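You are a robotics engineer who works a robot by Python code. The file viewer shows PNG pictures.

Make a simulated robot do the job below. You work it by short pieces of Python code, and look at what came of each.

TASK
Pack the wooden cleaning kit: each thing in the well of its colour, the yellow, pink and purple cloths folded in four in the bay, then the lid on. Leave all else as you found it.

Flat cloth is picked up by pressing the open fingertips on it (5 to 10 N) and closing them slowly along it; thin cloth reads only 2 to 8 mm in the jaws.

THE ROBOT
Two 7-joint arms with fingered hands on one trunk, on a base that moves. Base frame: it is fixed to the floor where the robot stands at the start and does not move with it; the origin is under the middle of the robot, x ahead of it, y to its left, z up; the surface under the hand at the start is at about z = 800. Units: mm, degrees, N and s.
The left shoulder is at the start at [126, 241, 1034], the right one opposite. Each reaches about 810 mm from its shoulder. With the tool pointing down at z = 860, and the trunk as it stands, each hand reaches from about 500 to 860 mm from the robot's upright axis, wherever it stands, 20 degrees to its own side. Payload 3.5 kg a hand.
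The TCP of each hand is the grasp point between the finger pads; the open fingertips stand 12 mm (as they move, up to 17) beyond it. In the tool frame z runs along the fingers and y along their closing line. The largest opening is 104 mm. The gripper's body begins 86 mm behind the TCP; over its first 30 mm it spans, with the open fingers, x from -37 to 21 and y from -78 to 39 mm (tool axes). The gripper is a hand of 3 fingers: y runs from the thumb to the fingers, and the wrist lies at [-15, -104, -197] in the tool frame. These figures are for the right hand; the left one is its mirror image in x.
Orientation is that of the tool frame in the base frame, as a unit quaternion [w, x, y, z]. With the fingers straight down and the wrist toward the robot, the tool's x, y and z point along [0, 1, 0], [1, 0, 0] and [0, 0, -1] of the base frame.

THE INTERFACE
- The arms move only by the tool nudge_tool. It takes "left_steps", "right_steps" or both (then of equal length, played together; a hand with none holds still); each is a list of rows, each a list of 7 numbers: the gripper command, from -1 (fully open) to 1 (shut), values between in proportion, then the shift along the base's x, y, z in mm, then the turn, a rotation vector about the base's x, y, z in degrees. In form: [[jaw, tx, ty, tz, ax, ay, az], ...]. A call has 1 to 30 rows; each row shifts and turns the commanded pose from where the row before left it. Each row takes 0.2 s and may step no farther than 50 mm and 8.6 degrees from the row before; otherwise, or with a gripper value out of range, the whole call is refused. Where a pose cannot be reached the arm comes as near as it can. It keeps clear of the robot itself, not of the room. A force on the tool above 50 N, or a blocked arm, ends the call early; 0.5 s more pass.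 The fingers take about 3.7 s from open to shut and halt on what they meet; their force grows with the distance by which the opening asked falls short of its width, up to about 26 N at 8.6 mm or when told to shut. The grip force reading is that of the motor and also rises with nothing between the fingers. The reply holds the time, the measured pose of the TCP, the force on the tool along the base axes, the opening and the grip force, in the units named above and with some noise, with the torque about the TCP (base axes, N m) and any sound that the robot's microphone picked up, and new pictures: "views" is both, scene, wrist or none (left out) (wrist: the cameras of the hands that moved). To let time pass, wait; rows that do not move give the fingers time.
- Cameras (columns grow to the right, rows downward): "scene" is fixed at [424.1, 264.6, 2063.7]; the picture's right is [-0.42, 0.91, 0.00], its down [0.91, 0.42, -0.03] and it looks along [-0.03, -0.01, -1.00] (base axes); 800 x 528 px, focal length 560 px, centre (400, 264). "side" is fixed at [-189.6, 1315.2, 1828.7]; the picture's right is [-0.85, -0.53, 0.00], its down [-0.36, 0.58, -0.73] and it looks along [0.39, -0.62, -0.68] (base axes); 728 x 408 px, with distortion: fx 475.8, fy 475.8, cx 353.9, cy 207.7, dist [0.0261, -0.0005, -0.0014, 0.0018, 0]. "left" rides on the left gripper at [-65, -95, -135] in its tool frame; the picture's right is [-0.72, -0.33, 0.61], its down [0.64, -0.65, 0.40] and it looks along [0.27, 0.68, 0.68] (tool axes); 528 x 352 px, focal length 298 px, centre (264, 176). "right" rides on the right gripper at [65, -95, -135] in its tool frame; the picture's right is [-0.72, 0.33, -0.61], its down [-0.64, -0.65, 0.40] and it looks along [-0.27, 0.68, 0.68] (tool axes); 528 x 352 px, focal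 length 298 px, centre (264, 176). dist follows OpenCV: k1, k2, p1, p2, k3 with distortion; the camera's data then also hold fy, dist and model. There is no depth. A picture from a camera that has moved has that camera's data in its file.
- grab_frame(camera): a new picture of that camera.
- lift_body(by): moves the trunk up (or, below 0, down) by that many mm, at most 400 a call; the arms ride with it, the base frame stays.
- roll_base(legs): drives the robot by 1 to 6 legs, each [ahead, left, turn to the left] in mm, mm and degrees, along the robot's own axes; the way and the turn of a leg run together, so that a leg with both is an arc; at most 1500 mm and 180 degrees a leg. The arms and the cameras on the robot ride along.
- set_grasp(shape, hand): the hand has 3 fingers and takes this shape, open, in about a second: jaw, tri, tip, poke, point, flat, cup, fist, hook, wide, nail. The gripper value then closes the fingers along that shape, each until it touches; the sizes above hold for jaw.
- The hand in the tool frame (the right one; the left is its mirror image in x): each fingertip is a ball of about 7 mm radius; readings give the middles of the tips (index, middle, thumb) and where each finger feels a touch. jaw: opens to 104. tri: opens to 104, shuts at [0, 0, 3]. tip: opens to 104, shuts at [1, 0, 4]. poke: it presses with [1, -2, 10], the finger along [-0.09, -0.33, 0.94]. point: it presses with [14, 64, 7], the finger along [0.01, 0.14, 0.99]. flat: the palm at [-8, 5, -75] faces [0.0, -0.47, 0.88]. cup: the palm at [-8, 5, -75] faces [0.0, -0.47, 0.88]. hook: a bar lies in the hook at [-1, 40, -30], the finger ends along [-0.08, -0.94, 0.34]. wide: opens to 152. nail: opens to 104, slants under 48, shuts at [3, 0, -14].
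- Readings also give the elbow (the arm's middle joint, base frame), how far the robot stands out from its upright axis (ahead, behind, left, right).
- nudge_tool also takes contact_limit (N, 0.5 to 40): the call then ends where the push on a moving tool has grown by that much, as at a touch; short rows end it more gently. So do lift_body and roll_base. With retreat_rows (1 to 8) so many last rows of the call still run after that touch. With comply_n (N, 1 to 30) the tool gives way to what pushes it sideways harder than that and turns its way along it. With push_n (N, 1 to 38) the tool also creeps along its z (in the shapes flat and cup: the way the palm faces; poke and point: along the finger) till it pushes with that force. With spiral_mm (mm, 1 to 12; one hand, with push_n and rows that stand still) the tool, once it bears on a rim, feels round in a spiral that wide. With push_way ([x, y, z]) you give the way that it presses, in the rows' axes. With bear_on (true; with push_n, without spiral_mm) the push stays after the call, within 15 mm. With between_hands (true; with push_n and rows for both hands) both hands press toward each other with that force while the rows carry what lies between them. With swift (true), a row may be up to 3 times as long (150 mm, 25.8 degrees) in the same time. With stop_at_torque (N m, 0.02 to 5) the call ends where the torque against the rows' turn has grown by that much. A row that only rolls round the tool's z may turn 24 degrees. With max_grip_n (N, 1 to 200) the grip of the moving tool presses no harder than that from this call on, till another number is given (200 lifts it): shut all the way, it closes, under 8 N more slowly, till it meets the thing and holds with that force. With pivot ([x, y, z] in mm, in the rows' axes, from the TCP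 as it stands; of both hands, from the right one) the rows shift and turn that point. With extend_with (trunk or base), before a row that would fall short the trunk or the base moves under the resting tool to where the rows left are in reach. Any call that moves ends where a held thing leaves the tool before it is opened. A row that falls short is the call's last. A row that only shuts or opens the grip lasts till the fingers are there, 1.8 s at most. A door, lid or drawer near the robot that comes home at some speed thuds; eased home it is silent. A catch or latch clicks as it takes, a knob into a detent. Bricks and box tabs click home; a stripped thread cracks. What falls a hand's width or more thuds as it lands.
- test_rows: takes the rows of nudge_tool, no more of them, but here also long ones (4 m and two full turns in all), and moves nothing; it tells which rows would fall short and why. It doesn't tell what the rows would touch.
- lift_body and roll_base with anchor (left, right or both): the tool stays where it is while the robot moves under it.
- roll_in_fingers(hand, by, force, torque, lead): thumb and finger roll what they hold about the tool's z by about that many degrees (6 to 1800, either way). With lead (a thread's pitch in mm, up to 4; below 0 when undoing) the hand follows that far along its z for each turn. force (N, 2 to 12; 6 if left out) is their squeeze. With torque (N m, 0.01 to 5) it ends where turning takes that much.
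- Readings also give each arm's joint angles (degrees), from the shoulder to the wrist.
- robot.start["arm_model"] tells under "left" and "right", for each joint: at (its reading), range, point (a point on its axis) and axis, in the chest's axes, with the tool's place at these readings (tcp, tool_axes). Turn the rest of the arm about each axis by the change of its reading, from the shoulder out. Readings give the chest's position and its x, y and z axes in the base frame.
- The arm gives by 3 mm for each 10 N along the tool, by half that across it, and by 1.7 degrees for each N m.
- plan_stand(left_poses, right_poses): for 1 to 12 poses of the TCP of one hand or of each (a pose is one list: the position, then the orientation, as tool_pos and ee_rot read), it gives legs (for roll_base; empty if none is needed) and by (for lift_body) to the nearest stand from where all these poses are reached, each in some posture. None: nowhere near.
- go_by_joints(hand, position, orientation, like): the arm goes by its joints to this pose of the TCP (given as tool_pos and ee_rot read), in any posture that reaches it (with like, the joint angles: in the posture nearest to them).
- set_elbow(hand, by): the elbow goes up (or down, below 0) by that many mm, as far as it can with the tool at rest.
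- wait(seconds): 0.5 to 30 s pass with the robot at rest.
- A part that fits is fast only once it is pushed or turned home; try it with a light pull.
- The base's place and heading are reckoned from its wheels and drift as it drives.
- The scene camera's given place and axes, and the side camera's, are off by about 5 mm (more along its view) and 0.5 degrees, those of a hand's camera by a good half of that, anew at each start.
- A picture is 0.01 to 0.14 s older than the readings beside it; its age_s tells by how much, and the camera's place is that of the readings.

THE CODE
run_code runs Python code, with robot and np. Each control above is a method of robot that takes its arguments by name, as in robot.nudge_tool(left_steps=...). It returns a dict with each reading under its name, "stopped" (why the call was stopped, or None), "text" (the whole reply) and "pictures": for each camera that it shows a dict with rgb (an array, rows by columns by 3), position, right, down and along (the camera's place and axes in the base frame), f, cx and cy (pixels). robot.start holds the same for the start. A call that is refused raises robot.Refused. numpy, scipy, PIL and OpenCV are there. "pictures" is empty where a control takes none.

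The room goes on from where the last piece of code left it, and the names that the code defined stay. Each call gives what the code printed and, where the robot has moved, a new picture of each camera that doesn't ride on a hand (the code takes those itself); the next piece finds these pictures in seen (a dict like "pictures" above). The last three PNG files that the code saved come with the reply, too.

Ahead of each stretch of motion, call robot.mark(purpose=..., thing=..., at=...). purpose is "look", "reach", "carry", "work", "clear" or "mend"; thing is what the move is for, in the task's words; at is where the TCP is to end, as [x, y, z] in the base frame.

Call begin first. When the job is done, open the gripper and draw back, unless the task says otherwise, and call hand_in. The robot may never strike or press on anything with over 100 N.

Request:
begin()

```text
The code runs in /workdir/runs/start0.
time_s: 0.0
left_tool_pos: [314.5, 471.9, 959.2]
left_ee_rot: [0.0, 0.708, 0.706, 0.0]
left_ft_force: [0.0, 0.0, 0.0]
left_torque: [0.0, 0.0, 0.0]
left_finger_gap: 103.7
left_finger_force: 0.0
left_shape: jaw
left_fingertips: [[-5.8, 58.5, 3.3], [10.8, 59.1, 3.9], [0.2, -59.3, 2.4]]
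left_joint angles: [-35.5, 58.2, 100.7, 132.3, 97.3, -98.1, 11.0]
left_elbow: [16.0, 512.0, 957.0]
right_tool_pos: [460.5, 23.3, 980.6]
right_ee_rot: [0.0, 0.708, 0.706, 0.0]
right_ft_force: [0.0, 0.0, 0.0]
right_torque: [0.0, 0.0, 0.0]
right_finger_gap: 103.7
right_finger_force: 0.1
right_shape: jaw
right_fingertips: [[5.6, 58.0, 3.4], [-10.8, 58.9, 3.9], [0.1, -59.3, 2.0]]
right_joint angles: [133.3, 10.7, -84.4, 113.1, -98.7, 97.5, -78.6]
right_elbow: [396.0, -269.0, 1168.0]
trunk travel left (down, up): [-134.0, 620.0]
robot x, y, heading: [-0.2, 0.5, -0.0]
stands out: [540.0, 240.0, 570.0, 330.0]
chest position: [107.1, 0.0, 1039.7]
chest axes: [[0.9547, 0.0, -0.2975], [0.0, 1.0, 0.0], [0.2975, 0.0, 0.9547]]
at 0 s; pictures: scene, side
```

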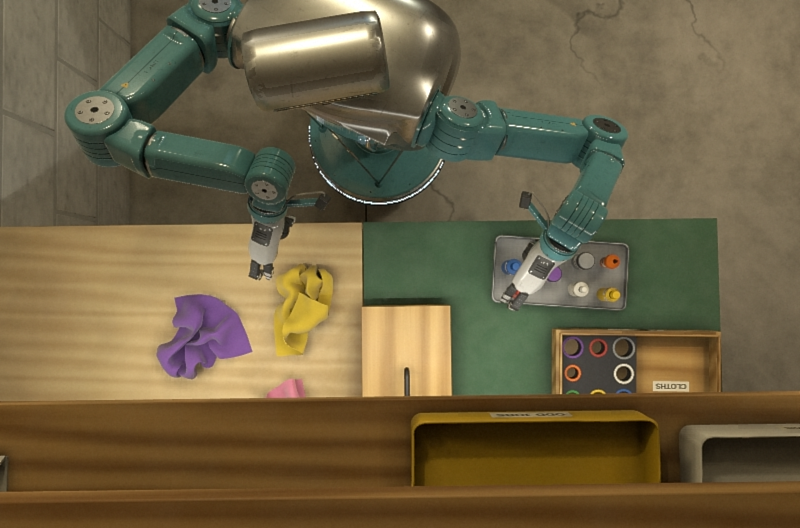

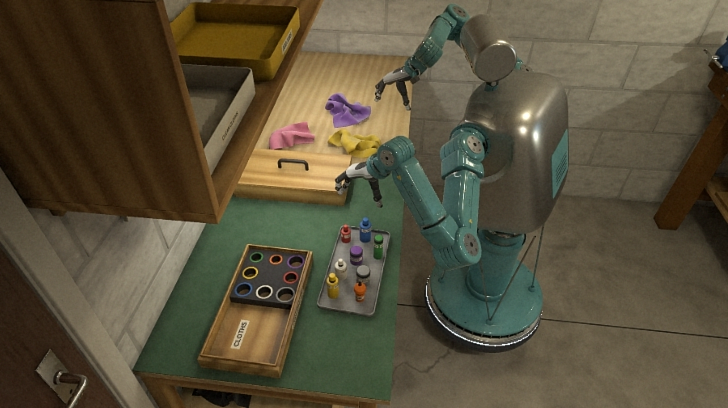

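```python
import numpy as np, cv2, json
from PIL import Image
print(robot.start.keys())
print(robot.start['arm_model'])
fr={}
for c in ['scene','side','left','right']:
    r=robot.grab_frame(camera=c)
    print(r.keys())
    p=r['pictures'][c]; fr[c]=p
    print(c,{k:v for k,v in p.items() if k!='rgb'})
def save(img,name,s=1,box=None):
    if box: img=img[box[1]:box[3],box[0]:box[2]]
    im=cv2.resize(img,None,fx=s,fy=s,interpolation=cv2.INTER_CUBIC)
    Image.fromarray(im).save(name)
save(fr['scene']['rgb'],'a.png',2)
save(fr['left']['rgb'],'b.png',2)
save(fr['right']['rgb'],'c.png',2)
```

```text
dict_keys(['stopped', 'text', 'time_s', 'left_tool_pos', 'left_ee_rot', 'left_ft_force', 'left_torque', 'left_finger_gap', 'left_finger_force', 'left_shape', 'left_fingertips', 'left_joint angles', 'left_elbow', 'right_tool_pos', 'right_ee_rot', 'right_ft_force', 'right_torque', 'right_finger_gap', 'right_finger_force', 'right_shape', 'right_fingertips', 'right_joint angles', 'right_elbow', 'trunk travel left (down, up)', 'robot x, y, heading', 'stands out', 'chest position', 'chest axes', 'pictures', 'arm_model'])
{'left': {'at': [-35.49, 58.24, 100.67, 132.27, 97.33, -98.06, 10.99], 'range': [[-66.0, 170.0], [-23.0, 147.0], [-147.0, 147.0], [2.0, 144.0], [-164.0, 164.0], [-115.0, 115.0], [-172.0, 172.0]], 'point': [[20.0, 173.5, 0.0], [20.0, 240.5, 0.0], [-7.6, 317.5, -38.8], [-62.6, 511.8, -106.6], [-22.2, 523.0, -22.9], [63.5, 487.2, 142.0], [108.2, 487.2, 110.0]], 'axis': [[0.0, -1.0, 0.0], [0.8142, 0.0, -0.5806], [0.3056, -0.8503, 0.4285], [0.8915, 0.0975, -0.4424], [-0.453, 0.1891, -0.8712], [-0.1125, -0.9816, -0.1546], [-0.8121, 0.0012, 0.5835]], 'slides': [False, False, False, False, False, False, False], 'tcp': [221.9, 471.9, -15.2], 'tool_axes': [[0.0012, 1.0, -0.0003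], [0.9547, -0.0011, 0.2975], [0.2975, -0.0006, -0.9547]]}, 'right': {'at': [133.27, 10.72, -84.39, 113.12, -98.65, 97.46, -78.65], 'range': [[-66.0, 170.0], [-23.0, 147.0], [-147.0, 147.0], [2.0, 144.0], [-164.0, 164.0], [-115.0, 115.0], [-172.0, 172.0]], 'point': [[20.0, -173.5, 0.0], [20.0, -240.5, 0.0], [84.7, -257.4, 60.9], [237.7, -268.5, 208.8], [237.9, -175.8, 221.5], [196.6, 8.3, 205.9], [241.2, 8.3, 173.8]], 'axis': [[0.0, -1.0, 0.0], [0.6854, 0.0, -0.7282], [0.7154, -0.1861, 0.6734], [-0.6954, -0.096, 0.7122], [-0.2185, 0.9724, -0.0822], [-0.5723, -0.1959, -0.7963], [0.8121, -0.0003, -0.5835]], 'slides': [False, False, False, False, False, False, False], 'tcp': [355.0, 23.3, 48.7], 'tool_axes': [[0.0008, 1.0, 0.0006], [0.9548, -0.001, 0.2974], [0.2974, 0.0003, -0.9548]]}}
dict_keys(['stopped', 'text', 'taken', 'pictures'])
scene {'position': array([ 424.1,  264.6, 2063.7]), 'right': array([-0.42  ,  0.9075,  0.0023]), 'down': array([ 0.907 ,  0.4199, -0.033 ]), 'along': array([-0.0309, -0.0117, -0.9995]), 'f': 559.6, 'cx': 400.0, 'cy': 264.0, 'age_s': 0.062}
dict_keys(['stopped', 'text', 'taken', 'pictures'])
side {'position': array([-189.6, 1315.2, 1828.7]), 'right': array([-0.8465, -0.5323,  0.    ]), 'down': array([-0.3625,  0.5765, -0.7323]), 'along': array([ 0.3898, -0.6199, -0.681 ]), 'f': 475.8, 'cx': 353.9, 'cy': 207.7, 'fy': 475.8, 'dist': array([ 0.0261, -0.0005, -0.0014,  0.0018,  0.    ]), 'model': 'radial', 'age_s': 0.065}
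dict_keys(['stopped', 'text', 'taken', 'pictures'])
left {'position': array([ 219.5,  406.4, 1093.8]), 'right': array([-0.3259, -0.7184, -0.6146]), 'down': array([-0.6521,  0.6415, -0.404 ]), 'along': array([ 0.6845,  0.2691, -0.6776]), 'f': 298.4, 'cx': 264.0, 'cy': 176.0, 'age_s': 0.044}
dict_keys(['stopped', 'text', 'taken', 'pictures'])
right {'position': array([ 366.2,   87.1, 1114.4]), 'right': array([ 0.3253, -0.7207,  0.6121]), 'down': array([-0.6528, -0.6395, -0.4061]), 'along': array([ 0.6841, -0.2675, -0.6785]), 'f': 298.4, 'cx': 264.0, 'cy': 176.0, 'age_s': 0.044}
at 0 s; pictures: a.png, b.png, c.png
```

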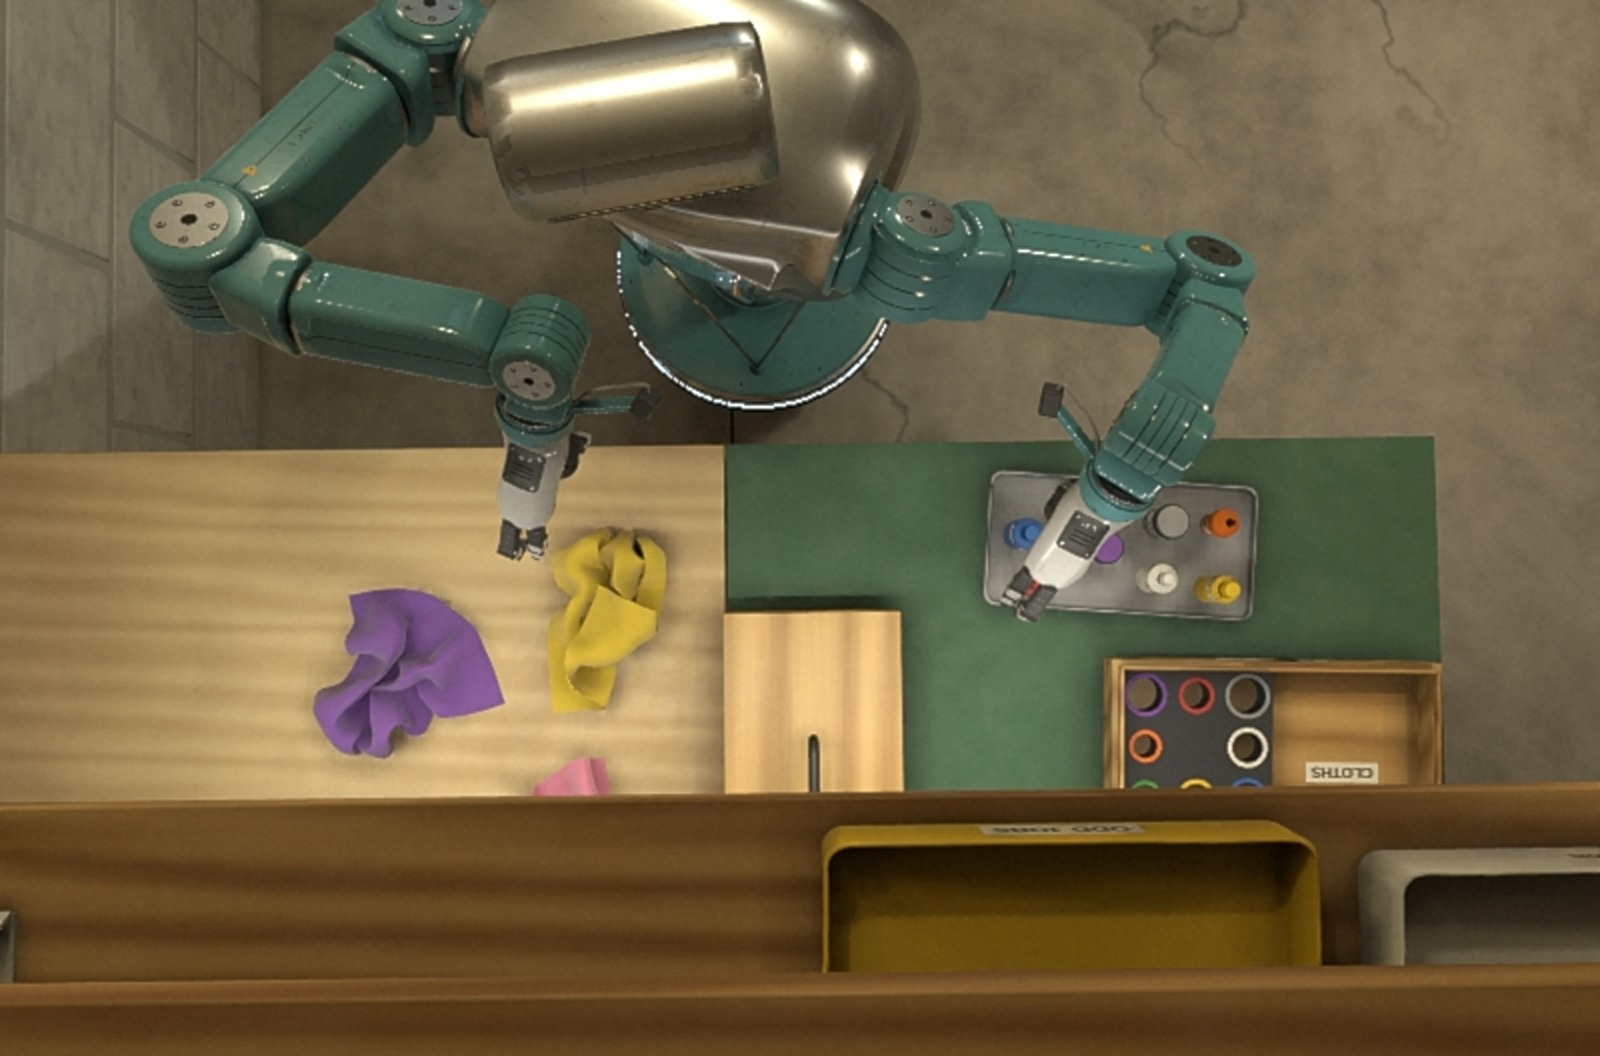

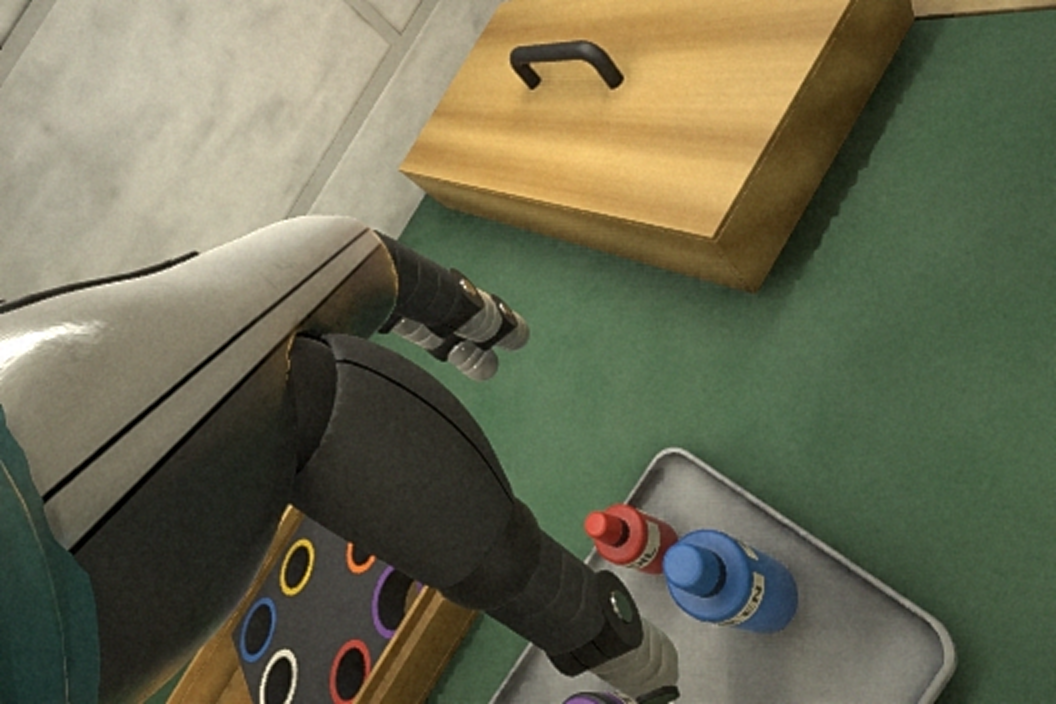

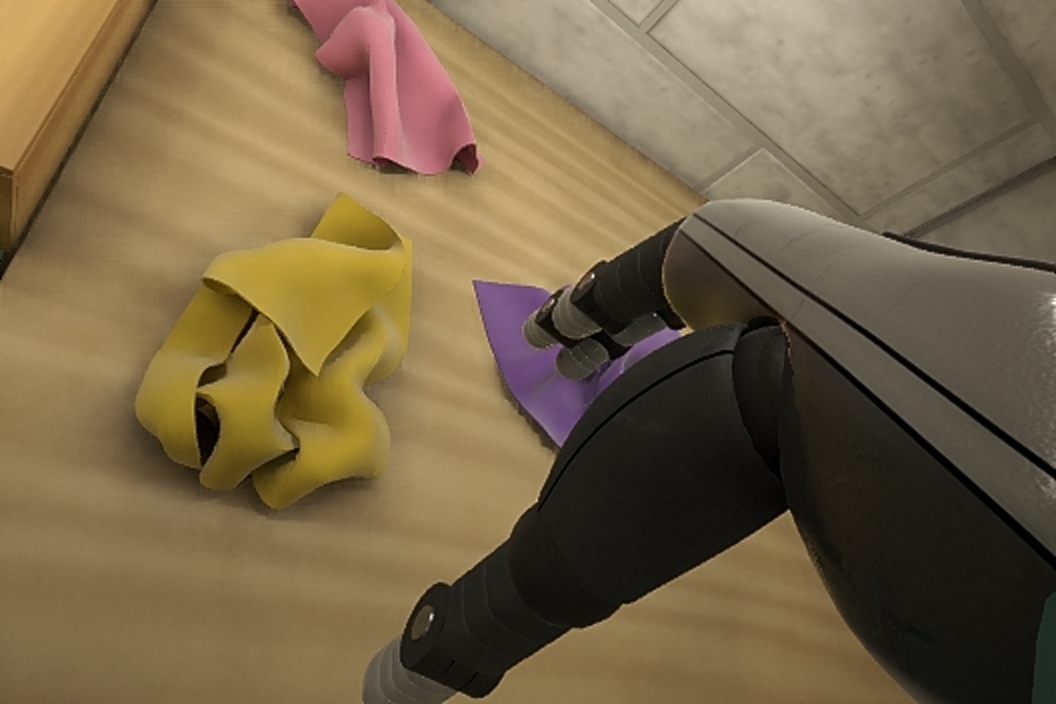

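```python
save(fr['side']['rgb'],'a.png',6,(180,200,420,390))
save(fr['side']['rgb'],'b.png',6,(220,40,440,220))
save(fr['scene']['rgb'],'c.png',6,(480,220,740,410))
```

```text
at 0 s; pictures: a.png, b.png, c.png
```

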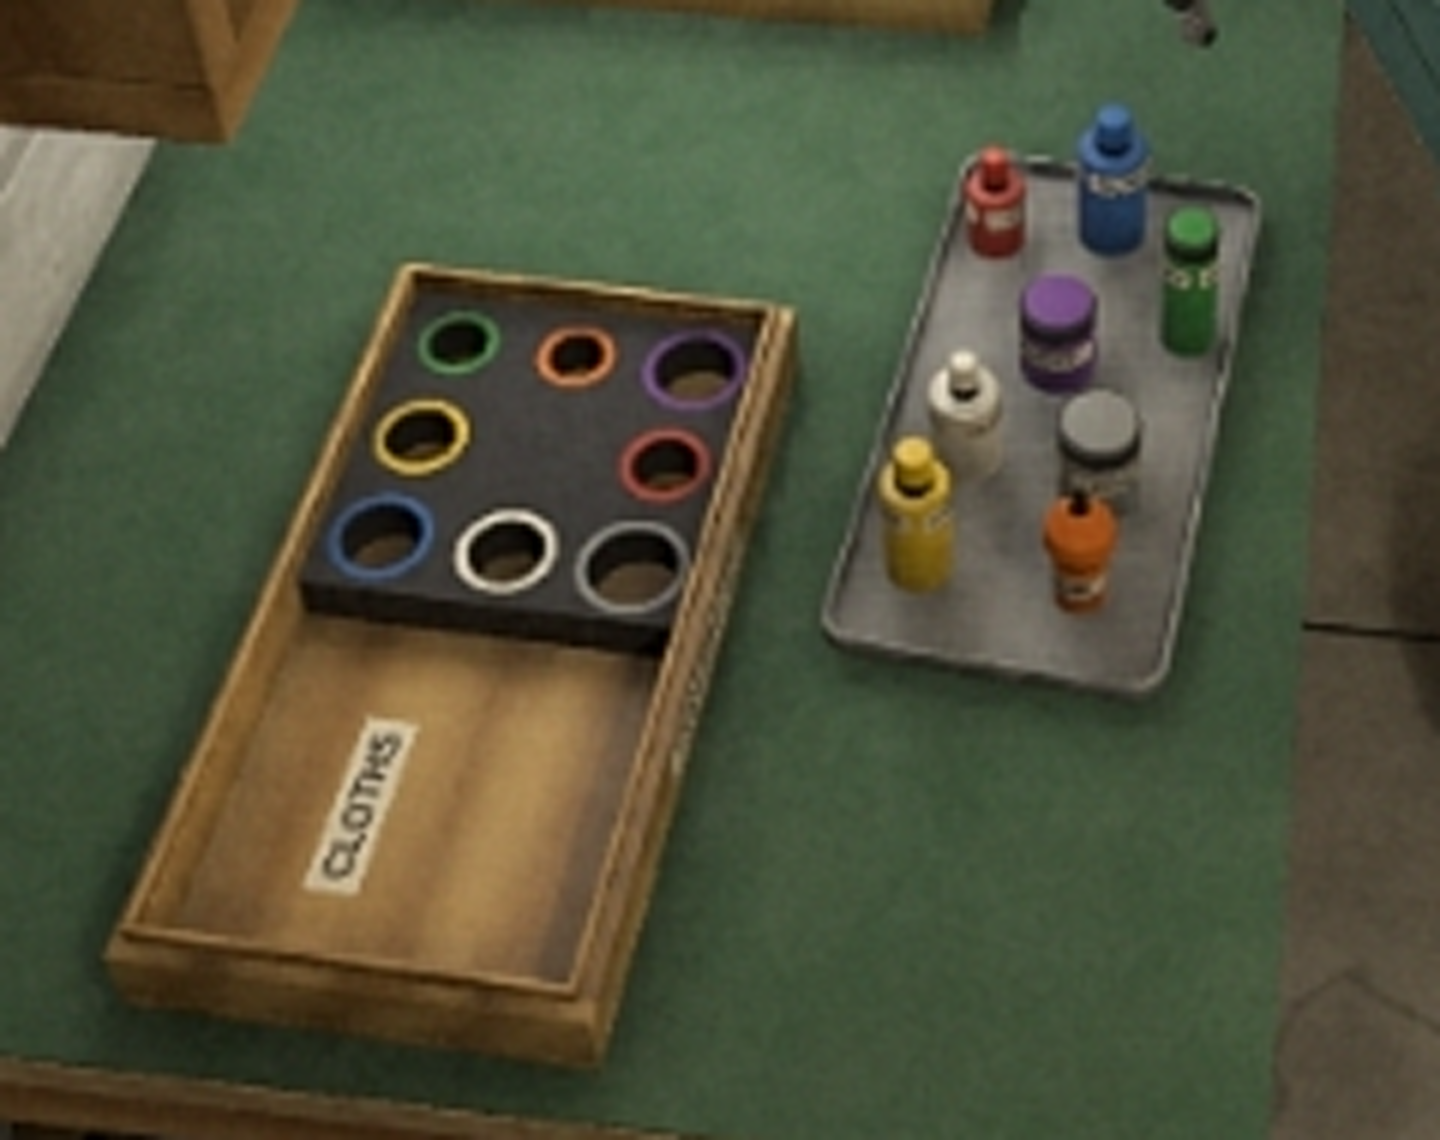

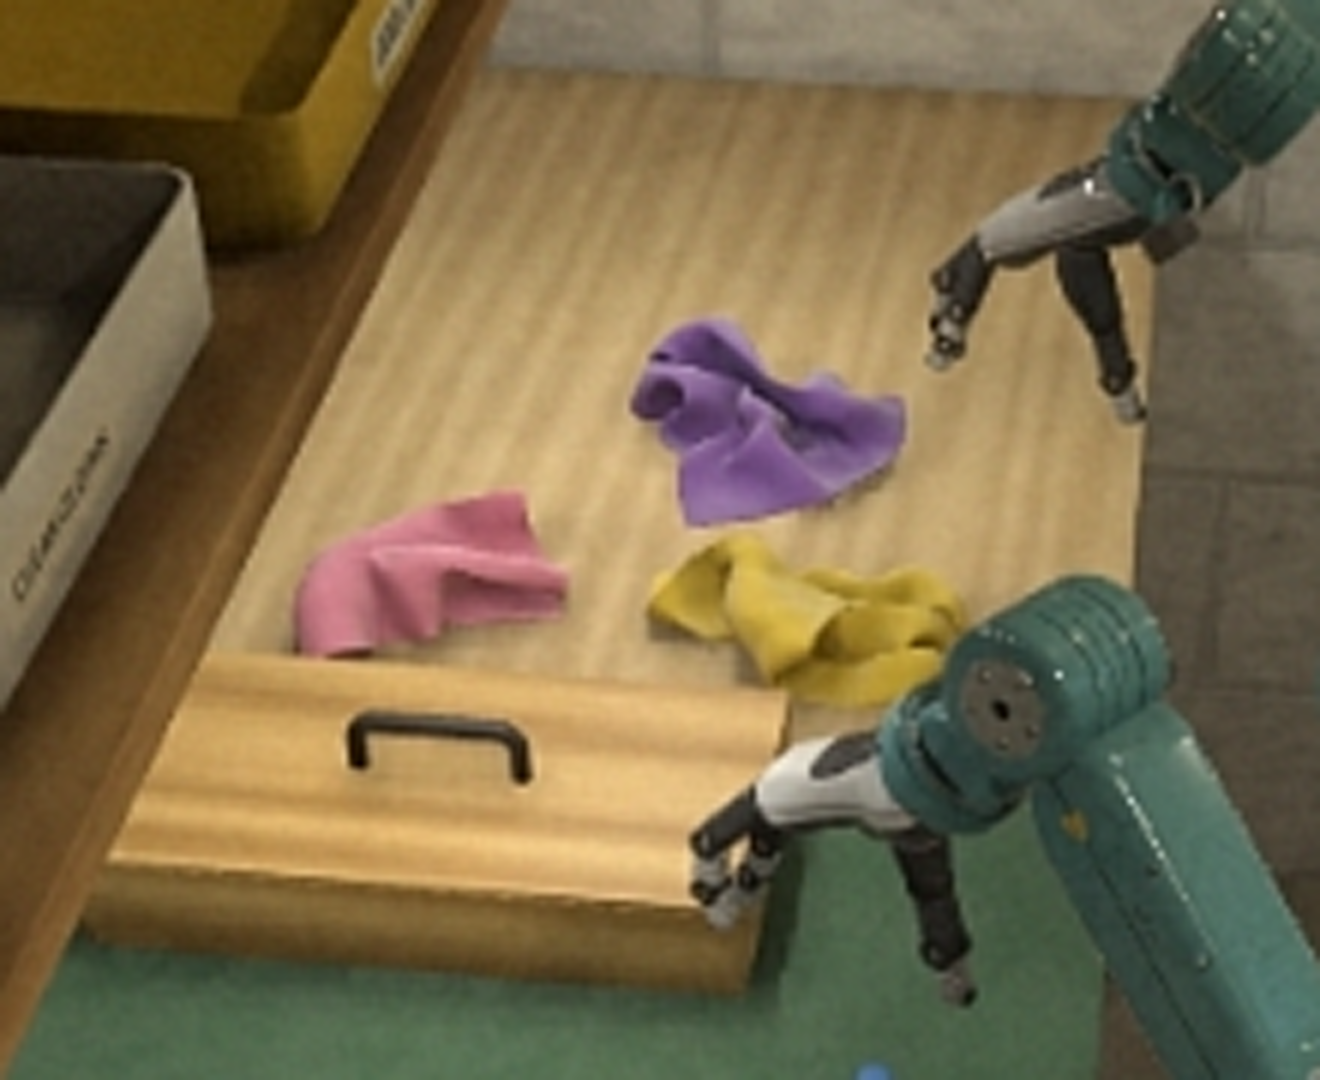

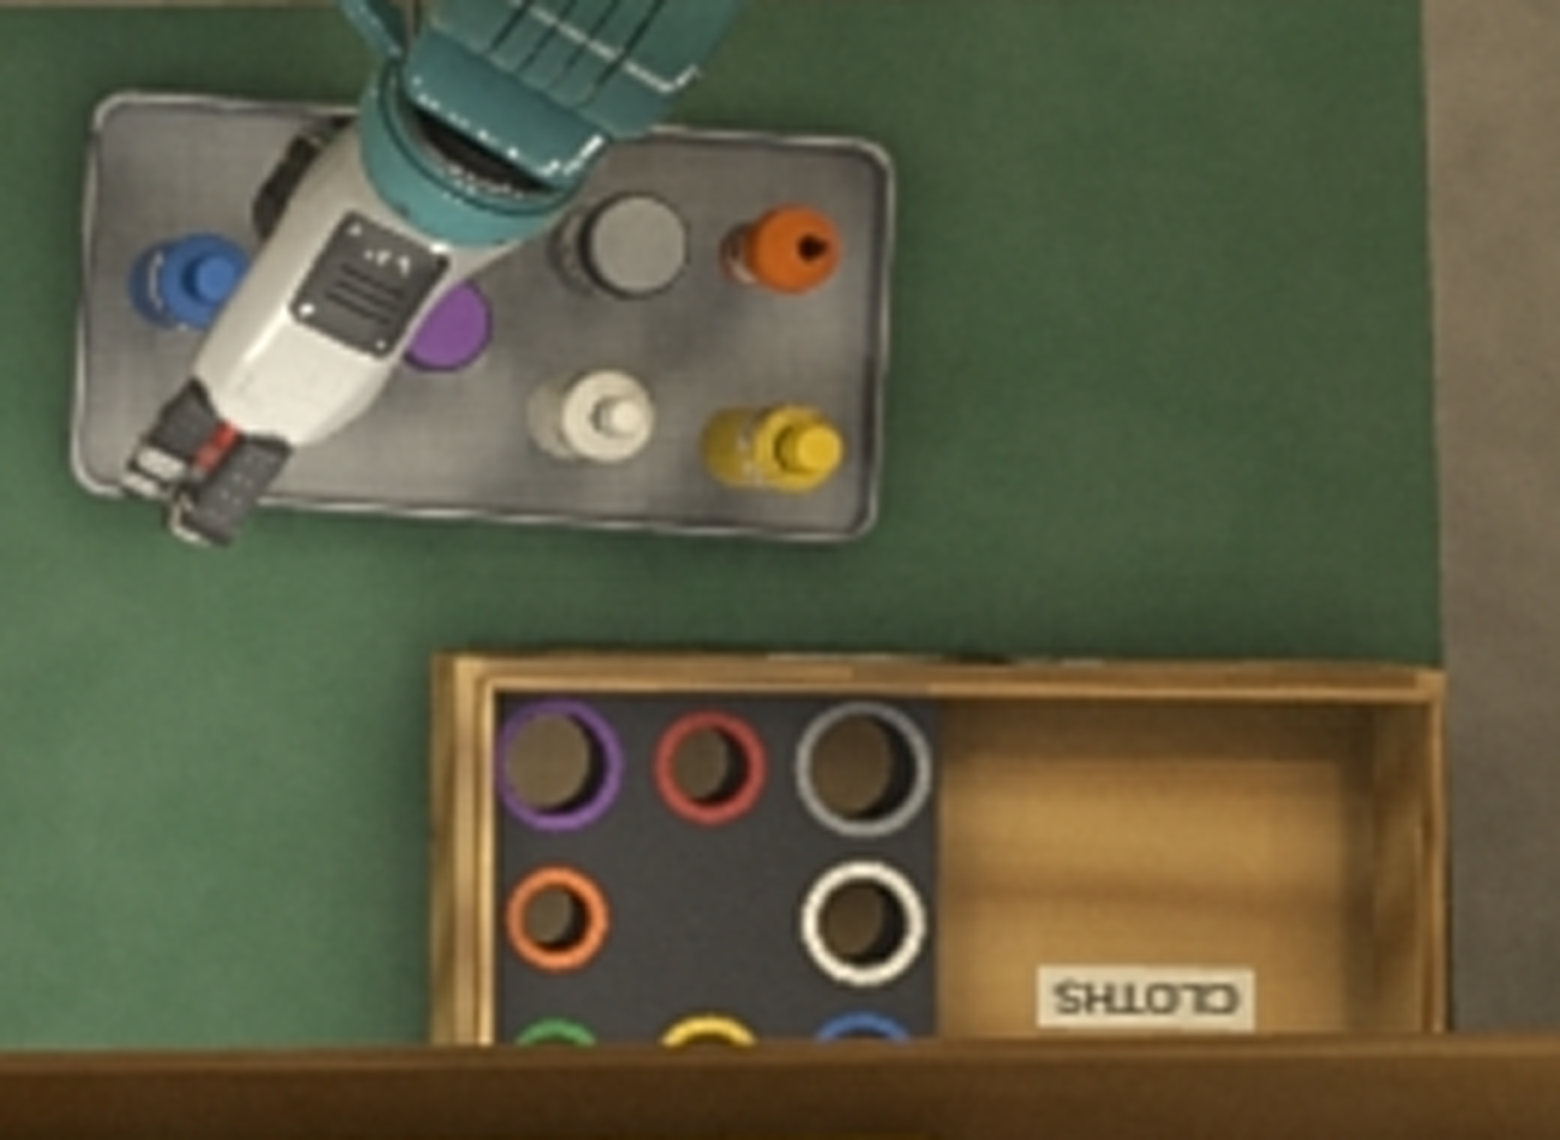

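```python
from scipy.spatial.transform import Rotation as Rot
from scipy.optimize import least_squares
np.set_printoptions(precision=1,suppress=True,linewidth=160)
def Rm(c): return np.array([c['right'],c['down'],c['along']],float)
def Kof(c): return np.array([[c['f'],0,c['cx']],[0,c.get('fy',c['f']),c['cy']],[0,0,1.]])
def ray(c,uv):
    uv=np.array(uv,float).reshape(-1,1,2)
    d=c.get('dist',np.zeros(5))
    n=cv2.undistortPoints(uv,Kof(c),np.array(d,float)).reshape(-1,2)
    v=np.c_[n,np.ones(len(n))]@Rm(c)
    v/=np.linalg.norm(v,axis=1)[:,None]
    return v[0] if len(v)==1 else v
def proj(c,P):
    P=np.array(P,float).reshape(-1,3)
    q=(P-c['position'])@Rm(c).T
    x=q[:,0]/q[:,2];y=q[:,1]/q[:,2]
    if 'dist' in c:
        k1,k2,p1,p2,k3=c['dist'];r2=x*x+y*y
        s=1+k1*r2+k2*r2**2+k3*r2**3
        x,y=x*s+2*p1*x*y+p2*(r2+2*x*x),y*s+p1*(r2+2*y*y)+2*p2*x*y
    o=np.c_[c['f']*x+c['cx'],c.get('fy',c['f'])*y+c['cy']]
    return o[0] if len(o)==1 else o
def onz(c,uv,z):
    d=ray(c,uv);o=np.array(c['position'])
    t=(z-o[2])/d[...,2]
    return o+d*np.array(t)[...,None]
def tri(*obs):
    A=np.zeros((3,3));b=np.zeros(3)
    for c,uv in obs:
        d=ray(c,uv);M=np.eye(3)-np.outer(d,d);A+=M;b+=M@c['position']
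    P=np.linalg.solve(A,b)
    return P,[np.round(proj(c,P)-uv,1) for c,uv in obs]
def px(x,y,s,ox=0,oy=0): return np.array([ox+(x+.5)/s-.5,oy+(y+.5)/s-.5])
sc,sd,L0,R0=fr['scene'],fr['side'],fr['left'],fr['right']
A=lambda x,y:(sd,px(x,y,6,180,200)); B=lambda x,y:(sd,px(x,y,6,220,40)); C=lambda x,y:(sc,px(x,y,6,480,220))
S2=lambda x,y:(sc,px(x,y,2)); LL=lambda x,y:(L0,px(x,y,2)); RR=lambda x,y:(R0,px(x,y,2))
pts={'w purple':[A(695,370),C(561,765)],'w red':[A(665,464),C(711,767),LL(351,671)],'w grey':[A(633,568),C(864,768)],'w orange':[A(577,357),C(558,918)],'w white':[A(506,551),C(863,923),LL(279,682)],
'w yellow':[A(422,436),LL(297,567)],'w blue':[A(380,536),LL(258,630)],
'blue top':[A(1114,118),C(217,276),LL(684,562)],'red top':[A(995,157),LL(596,524)],'purple top':[A(1058,299),C(443,325)],'grey top':[A(1100,420),C(639,245)],'white top':[A(963,362),C(625,413)],'yellow top':[A(913,454),C(817,446)],'orange top':[A(1080,495),C(818,247)],
'lid c1':[B(787,693),S2(725,612),],'lid c2':[B(765,910),S2(901,611),LL(716,238)],'lid c3':[B(108,860),LL(400,169)],'lid b2':[B(745,995),LL(755,291)],
'purple c':[B(688,525),S2(504,704),RR(473,281)],'yellow c':[B(650,610),S2(553,711),RR(341,192)],
'handle':[B(520,780),LL(617,83)],'handle2':[B(357,767),LL(533,85)],
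'box c':[A(793,312),C(452,655)],'box c2':[A(603,1015),C(1445,673)],
'tray':[A(1255,195),C(100,100),LL(950,645)],
}
for k,o in pts.items():
    P,e=tri(*o);print(k,P,e)
for uv in [(0,226),(362,222),(717,218)]: print(onz(sc,uv,800))
```

```text
w purple [396.5 674.2 832.6] [array([2. , 0.2]), array([0.5, 2.5])]
w red [378.3 721.6 827.2] [array([1.8, 0.1]), array([-2.2,  3.4]), array([-2.5,  5.3])]
w grey [351.4 776.1 831.6] [array([2.4, 0.2]), array([0.6, 2.8])]
w orange [447.6 696.4 831.8] [array([2. , 0.2]), array([0.5, 2.5])]
w white [407.1 796.  826.5] [array([2. , 0.3]), array([-2.2,  3.6]), array([-2.6,  4.9])]
w yellow [487.2 767.3 823.1] [array([0.1, 0.1]), array([-0.1, -0.3])]
w blue [465.  819.6 822.7] [array([0.2, 0.3]), array([-0.3, -0.5])]
blue top [295.2 474.5 884.1] [array([ 1.7, -0.5]), array([-1.1,  3.2]), array([-0. ,  6.4])]
red top [346.2 508.6 857.1] [array([0.1, 0.1]), array([-0.2, -0.4])]
purple top [270.5 563.5 852. ] [array([1.8, 0.1]), array([0.3, 2.4])]
grey top [215.5 615.6 854.3] [array([2.2, 0. ]), array([0.3, 2.7])]
white top [275.7 631.4 871.2] [array([2.5, 0.1]), array([0.5, 3.2])]
yellow top [259.4 693.8 883.3] [array([2.7, 0.1]), array([0.5, 3.2])]
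orange top [193.1 668.3 873.5] [array([2.4, 0.1]), array([0.3, 2.9])]
lid c1 [506.8 217.6 862.5] [array([1.6, 0.1]), array([0.3, 2.6])]
lid c2 [421.7 384.5 864.8] [array([-0.3, -0.5]), array([-0.2, -0.2]), array([0.2, 1.8])]
lid c3 [738.8 531.  862.3] [array([-0.1, -0.8]), array([0.6, 1.5])]
lid b2 [435.4 382.5 795. ] [array([0., 0.]), array([0., 0.])]
purple c [705.6  30.3 798.4] [array([0.6, 0.5]), array([-0.1,  0.6]), array([ 0.6, -1. ])]
yellow c [680.1 114.6 802.5] [array([ 0.1, -2. ]), array([13.8,  2.8]), array([16.4, 12. ])]
handle [599.9 354.6 853.6] [array([-0. , -0.1]), array([0.1, 0.4])]
handle2 [680.8 395.4 856. ] [array([-0. , -0.2]), array([0.1, 0.4])]
box c [377.8 621.7 833.7] [array([2.4, 0.2]), array([0.5, 3. ])]
box c2 [230.4 948.9 841.1] [array([1.9, 0.2]), array([0.5, 2. ])]
tray [244.9 422.3 813.2] [array([ 1.3, -0.4]), array([-0. ,  3.2]), array([4.4, 4.5])]
[ 686.9 -606.9  800. ]
[334.8 131.7 800. ]
[-11.8 858.5 800. ]
at 0 s; pictures: none, as the robot has not moved
```

```python
def qR(q): return Rot.from_quat([q[1],q[2],q[3],q[0]]).as_matrix()
def tips(r,h): return np.array(r[h+'_tool_pos'])+np.array(r[h+'_fingertips'])@qR(r[h+'_ee_rot']).T
def avg(cam,n=6):
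    ps=[robot.grab_frame(camera=cam)['pictures'][cam] for i in range(n)]
    p=dict(ps[-1]);p['rgb']=np.mean([q['rgb'] for q in ps],0).round().astype(np.uint8);return p
def crop(c,box,s,marks=(),gam=1.0):
    img=c['rgb'][box[1]:box[3],box[0]:box[2]]
    if gam!=1: img=(255*(img/255.)**gam).astype(np.uint8)
    im=cv2.resize(img,None,fx=s,fy=s,interpolation=cv2.INTER_CUBIC).copy()
    for m in marks:
        q=(np.array(m)-box[:2])*s
        cv2.drawMarker(im,(int(q[0]),int(q[1])),(255,0,0),cv2.MARKER_CROSS,12,1)
    return im
def sv(im,n): Image.fromarray(im).save(n)
st=robot.start
T=np.r_[tips(st,'left'),tips(st,'right')]
print(T)
sv(crop(sd,(320,60,440,220),7,proj(sd,T)),'a.png')
sv(crop(sd,(0,0,728,408),2,gam=0.7),'b.png')
sv(np.hstack([crop(sc,(230,200,330,320),7,proj(sc,T)),crop(sc,(480,200,580,320),7,proj(sc,T))]),'c.png')
```

```text
[[373.  465.9 955.9]
 [373.6 482.5 955.3]
 [255.2 472.3 956.8]
 [518.5  28.7 977.2]
 [519.4  12.3 976.7]
 [401.2  23.6 978.6]]
at 0 s; pictures: a.png, b.png, c.png
```

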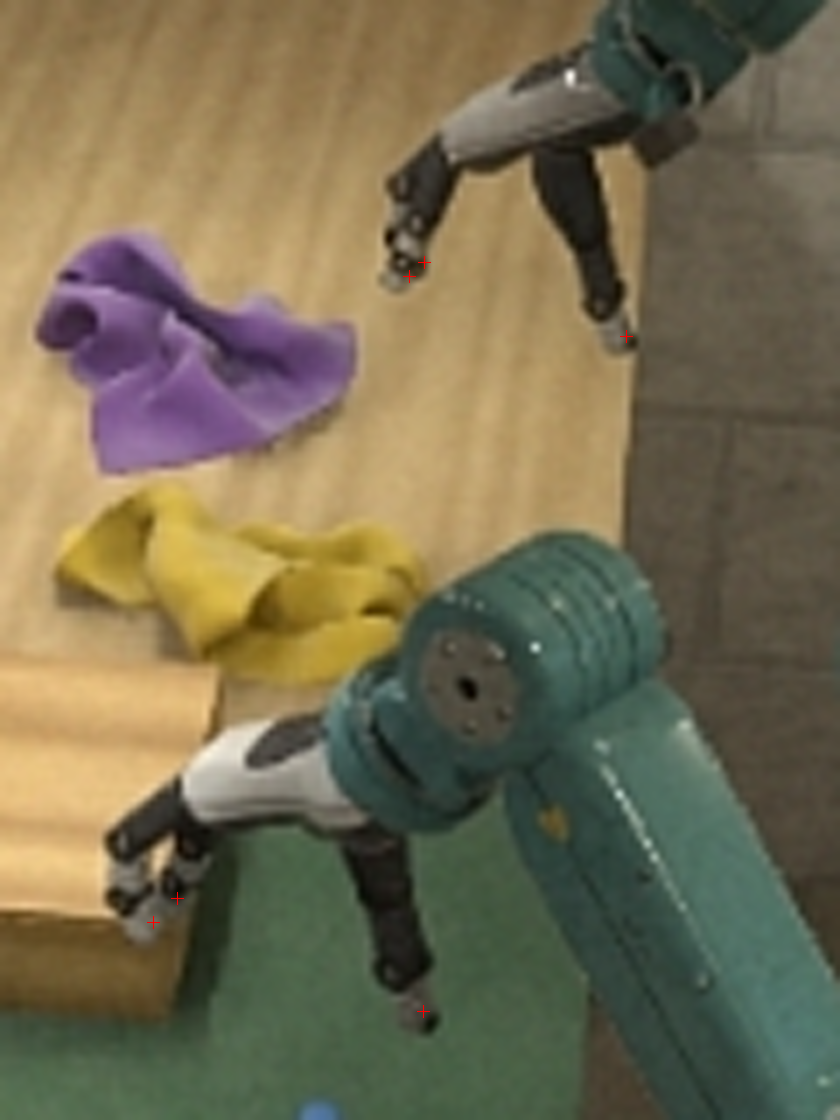

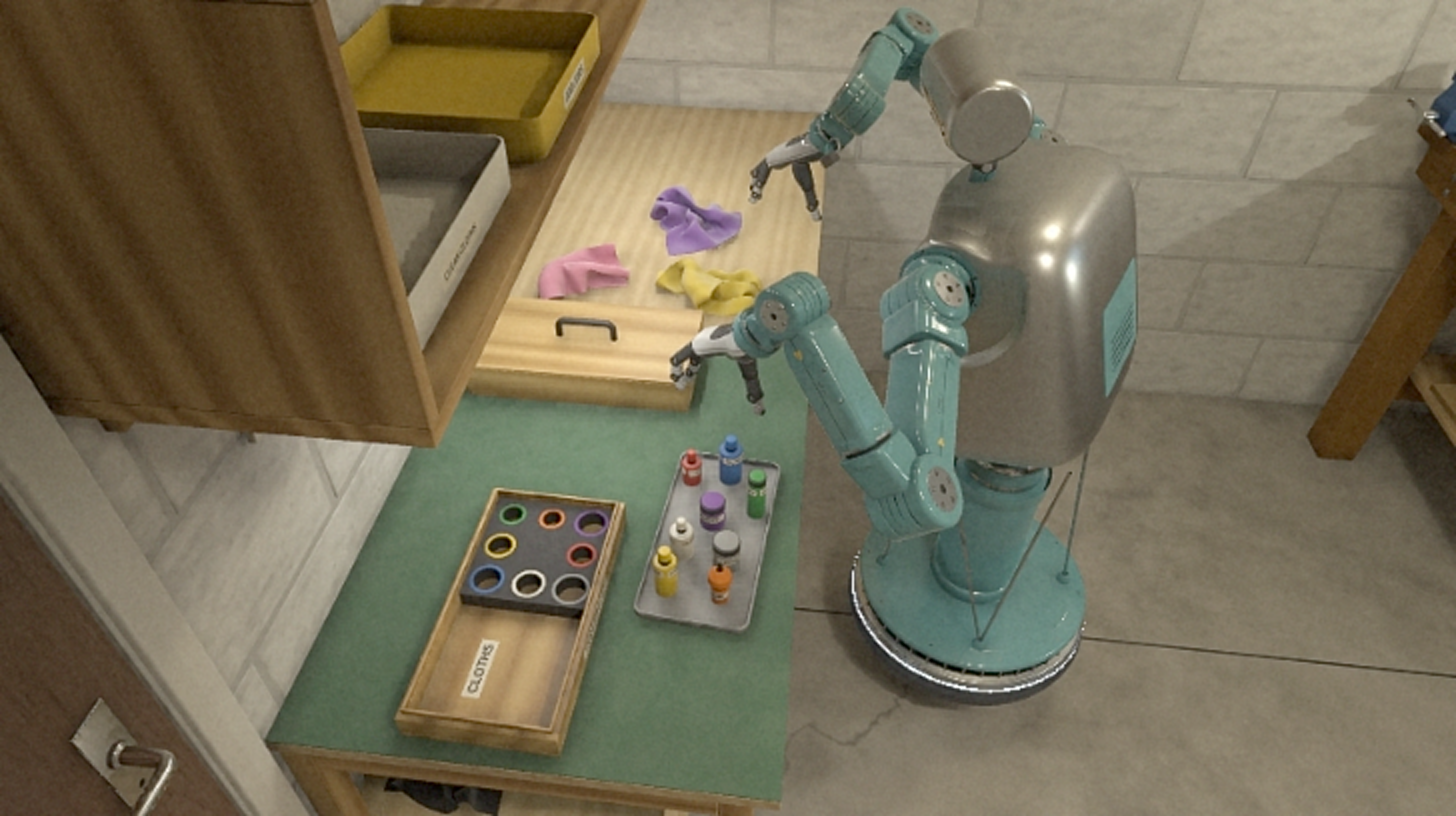

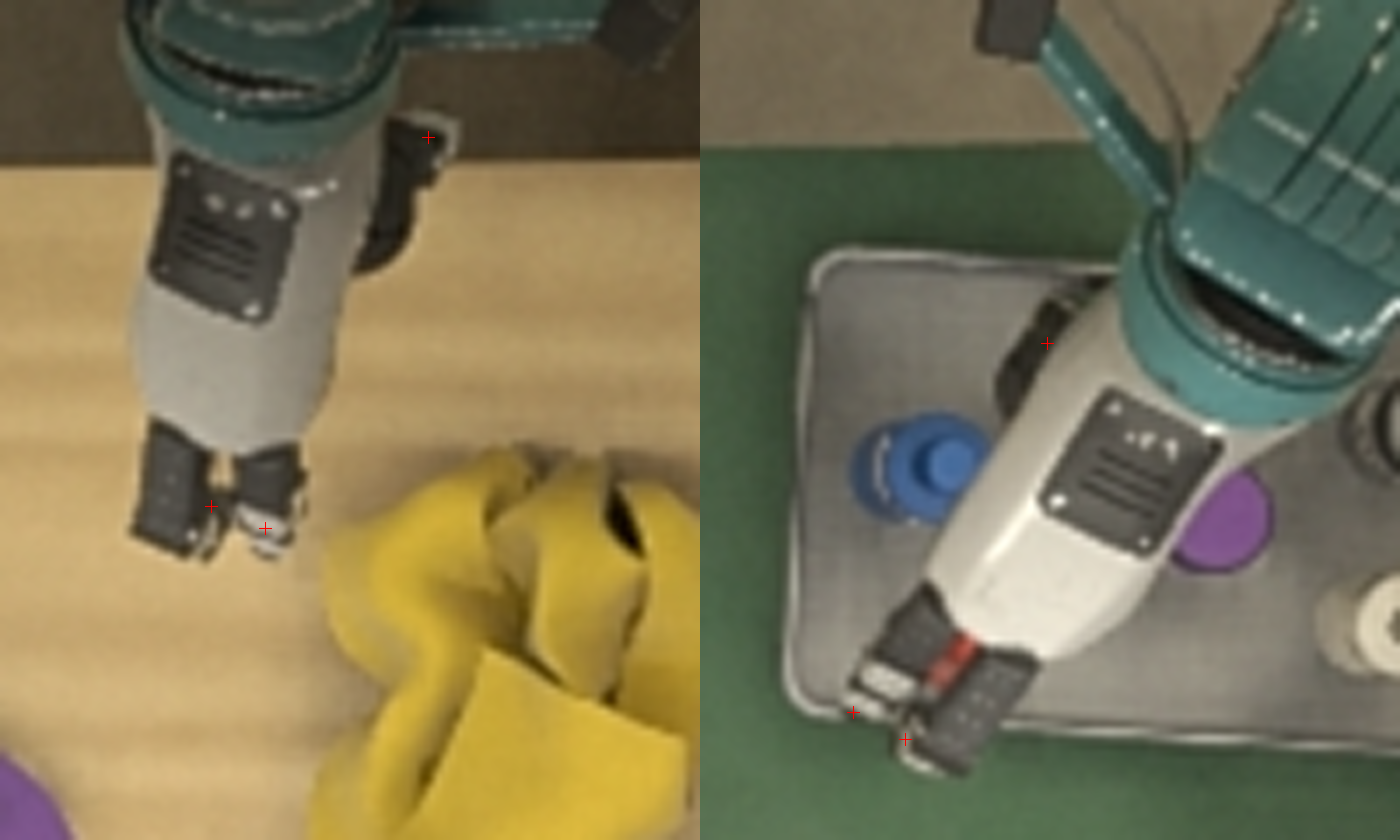

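```python
def corr(c,p):
    # p: rotation (deg, camera axes) and shift (mm, camera axes)
    R=Rm(c); U,_,Vt=np.linalg.svd(R); R=U@Vt
    R2=Rot.from_rotvec(np.radians(p[:3])).as_matrix()@R
    o=dict(c);o['right'],o['down'],o['along']=R2;o['position']=np.array(c['position'])+p[3:6]@R
    return o
for k,c in fr.items(): c['name']=k
pts.pop('yellow c',None)
pts['yellow c2']=[S2(553,711),RR(408,238)]
pts.pop('yellow c2')
pts['yellow tip']=[(sc,px(488,650,7,230,200)),RR(316,376)]
pts['table fl']=[S2(1434,436),(sd,px(779,797,2))]
known={'Lm':([373.6,482.5,955.3],[(sd,px(141,927,7,320,60))]),'Lt':([255.2,472.3,956.8],[(sd,px(420,1018,7,320,60))]),'Ri':([518.5,28.7,977.2],[(sd,px(394,280,7,320,60)),(sc,px(268,540,7,230,200))]),'Rt':([401.2,23.6,978.6],[(sd,px(620,340,7,320,60)),(sc,px(440,135,7,230,200))])}
names=['scene','side','left','right']
def BA(pts,known):
    keys=list(pts);X0=np.array([tri(*pts[k])[0] for k in keys])
    def res(x):
        cp={n:x[6*i:6*i+6] for i,n in enumerate(names)};X=x[24:].reshape(-1,3);r=[];cache={}
        def cc(c):
            if id(c) not in cache: cache[id(c)]=corr(c,cp[c['name']])
            return cache[id(c)]
        for k,P in zip(keys,X):
            for c,uv in pts[k]: r+=list((proj(cc(c),P)-uv)/0.5)
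        for k,(P,o) in known.items():
            for c,uv in o: r+=list((proj(cc(c),P)-uv)/1.0)
        for n in names:
            s=1 if n in('scene','side') else .6
            r+=list(cp[n][:3]/(0.4*s))+list(cp[n][3:]/(np.array([4,4,7])*s))
        return np.array(r)
    s=least_squares(res,np.r_[np.zeros(24),X0.ravel()],loss='soft_l1')
    return {n:s.x[6*i:6*i+6] for i,n in enumerate(names)},dict(zip(keys,s.x[24:].reshape(-1,3))),s
CP,X,s=BA(pts,known)
print({k:np.round(v,2).tolist() for k,v in CP.items()},np.sqrt(np.mean(s.fun**2)))
scc,sdc=corr(sc,CP['scene']),corr(sd,CP['side'])
e=onz(scc,[(0.5,226.5),(362,222.5),(717,218)],798)
d=e[2]-e[0];TH=np.arctan2(-d[0],d[1]);print('table angle',np.degrees(TH))
RT=Rot.from_rotvec([0,0,TH]).as_matrix()
def toT(P): return np.array(P,float)@RT
def toB(P): return np.array(P,float)@RT.T
for k,P in X.items(): print(k,toT(P),[np.round(proj(corr(c,CP[c['name']]),P)-uv,1) for c,uv in pts[k]])
print(toT(e))
for z in (1200,1250,1300,1350,1400):
    print(z,toT(onz(scc,[(1,402),(799,392)],z)),toT(onz(sdc,px(436,446,2),z)),toT(onz(sdc,px(440,420,2),z)))
print('table corners',toT(onz(sdc,[px(270,742,2),px(779,797,2),px(826,113,2),px(602,104,2)],798)))
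```

```text
{'scene': [0.12, 0.06, -0.65, -0.99, 0.94, 5.79], 'side': [-0.06, -0.17, -0.04, 1.21, 0.63, 2.01], 'left': [0.18, 0.01, -0.12, 0.26, 0.82, -4.7], 'right': [0.03, -0.16, -0.02, 1.86, 0.27, 0.16]} 0.7441359251753982
table angle 24.873381827501277
w purple [645.2 439.  828.1] [array([-0., -0.]), array([-0., -0.])]
w red [647.  493.6 826.9] [array([0., 0.]), array([-0.3,  0.1]), array([-0.1,  0.1])]
w grey [648.1 550.4 826.2] [array([0.1, 0. ]), array([0. , 0.1])]
w orange [701.  437.1 826.9] [array([0., 0.]), array([0., 0.])]
w white [704.3 548.7 826.6] [array([0.2, 0. ]), array([0.1, 0.1]), array([ 0. , -0.1])]
w yellow [758.2 492.2 827.1] [array([0.1, 0.2]), array([-0.1, -0.1])]
w blue [760.  548.9 826.8] [array([0.3, 0.4]), array([-0.1, -0.2])]
blue top [467.3 304.8 882.8] [array([-0. , -0.3]), array([-0.3,  0.3]), array([0. , 0.2])]
red top [522.6 317.4 860.7] [array([0.1, 0. ]), array([-0., -0.])]
purple top [483.9 393.5 849. ] [array([-0.3, -0. ]), array([-0. , -0.2])]
grey top [456.3 464.1 851. ] [array([-0.1, -0. ]), array([-0. , -0.1])]
white top [517.2 452.4 867.5] [array([0.4, 0. ]), array([0. , 0.3])]
yellow top [529.3 515.6 879.1] [array([0.3, 0. ]), array([0. , 0.3])]
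orange top [458.5 521.2 869.8] [array([-0.1, -0. ]), array([-0. , -0.1])]
lid c1 [548.6 -19.3 861.3] [array([0.8, 0. ]), array([0. , 0.3])]
lid c2 [546.5 168.3 860.4] [array([-2.7,  0.1]), array([-0.1, -1.3]), array([-0.1, -0. ])]
lid c3 [885.4 172.6 867.6] [array([-0.1, -1.3]), array([0.1, 0.3])]
lid b2 [549.8 166.9 800. ] [array([-0. , -0.1]), array([0., 0.])]
purple c [ 650.  -271.3  800.1] [array([-0.3,  0.1]), array([ 0.1, -0.1]), array([0.1, 0. ])]
handle [686.2  73.  857.9] [array([-0. , -0.1]), array([0., 0.])]
handle2 [776.2  75.7 859.9] [array([-0., -0.]), array([0., 0.])]
box c [605.4 399.7 829.7] [array([0.6, 0. ]), array([0. , 0.3])]
box c2 [612.9 758.9 834.8] [array([-1.3, -0.1]), array([-0.1, -1. ])]
tray [399.1 280.7 813.1] [array([-0.2,  0.1]), array([1.4, 0.1]), array([ 0.1, -0.1])]
yellow tip [ 518.5 -159.4  829.2] [array([-0.1, -0. ]), array([-0., -0.])]
table fl [362.  778.5 799.4] [array([-0., -0.]), array([-0.,  0.])]
[[ 362.4 -837.6  798. ]
 [ 363.1  -22.3  798. ]
 [ 362.4  779.8  798. ]]
1200 [[ 673.  -547.5 1200. ]
 [ 672.7  667.5 1200. ]] [ 710.7  674.7 1200. ] [ 718.7  639.8 1200. ]
1250 [[ 662.7 -512.1 1250. ]
 [ 662.4  632.2 1250. ]] [ 684.3  722.3 1250. ] [ 691.7  690.2 1250. ]
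1300 [[ 652.4 -476.6 1300. ]
 [ 652.2  596.8 1300. ]] [ 657.9  769.9 1300. ] [ 664.7  740.6 1300. ]
1350 [[ 642.2 -441.2 1350. ]
 [ 641.9  561.4 1350. ]] [ 631.6  817.6 1350. ] [ 637.6  791.1 1350. ]
1400 [[ 631.9 -405.7 1400. ]
 [ 631.7  526.1 1400. ]] [ 605.2  865.2 1400. ] [ 610.6  841.5 1400. ]
table corners [[ 950.2  785.3  798. ]
 [ 361.9  777.8  798. ]
 [ 369.1 -925.2  798. ]
 [ 913.4 -906.   798. ]]
at 0 s; pictures: none, as the robot has not moved
```

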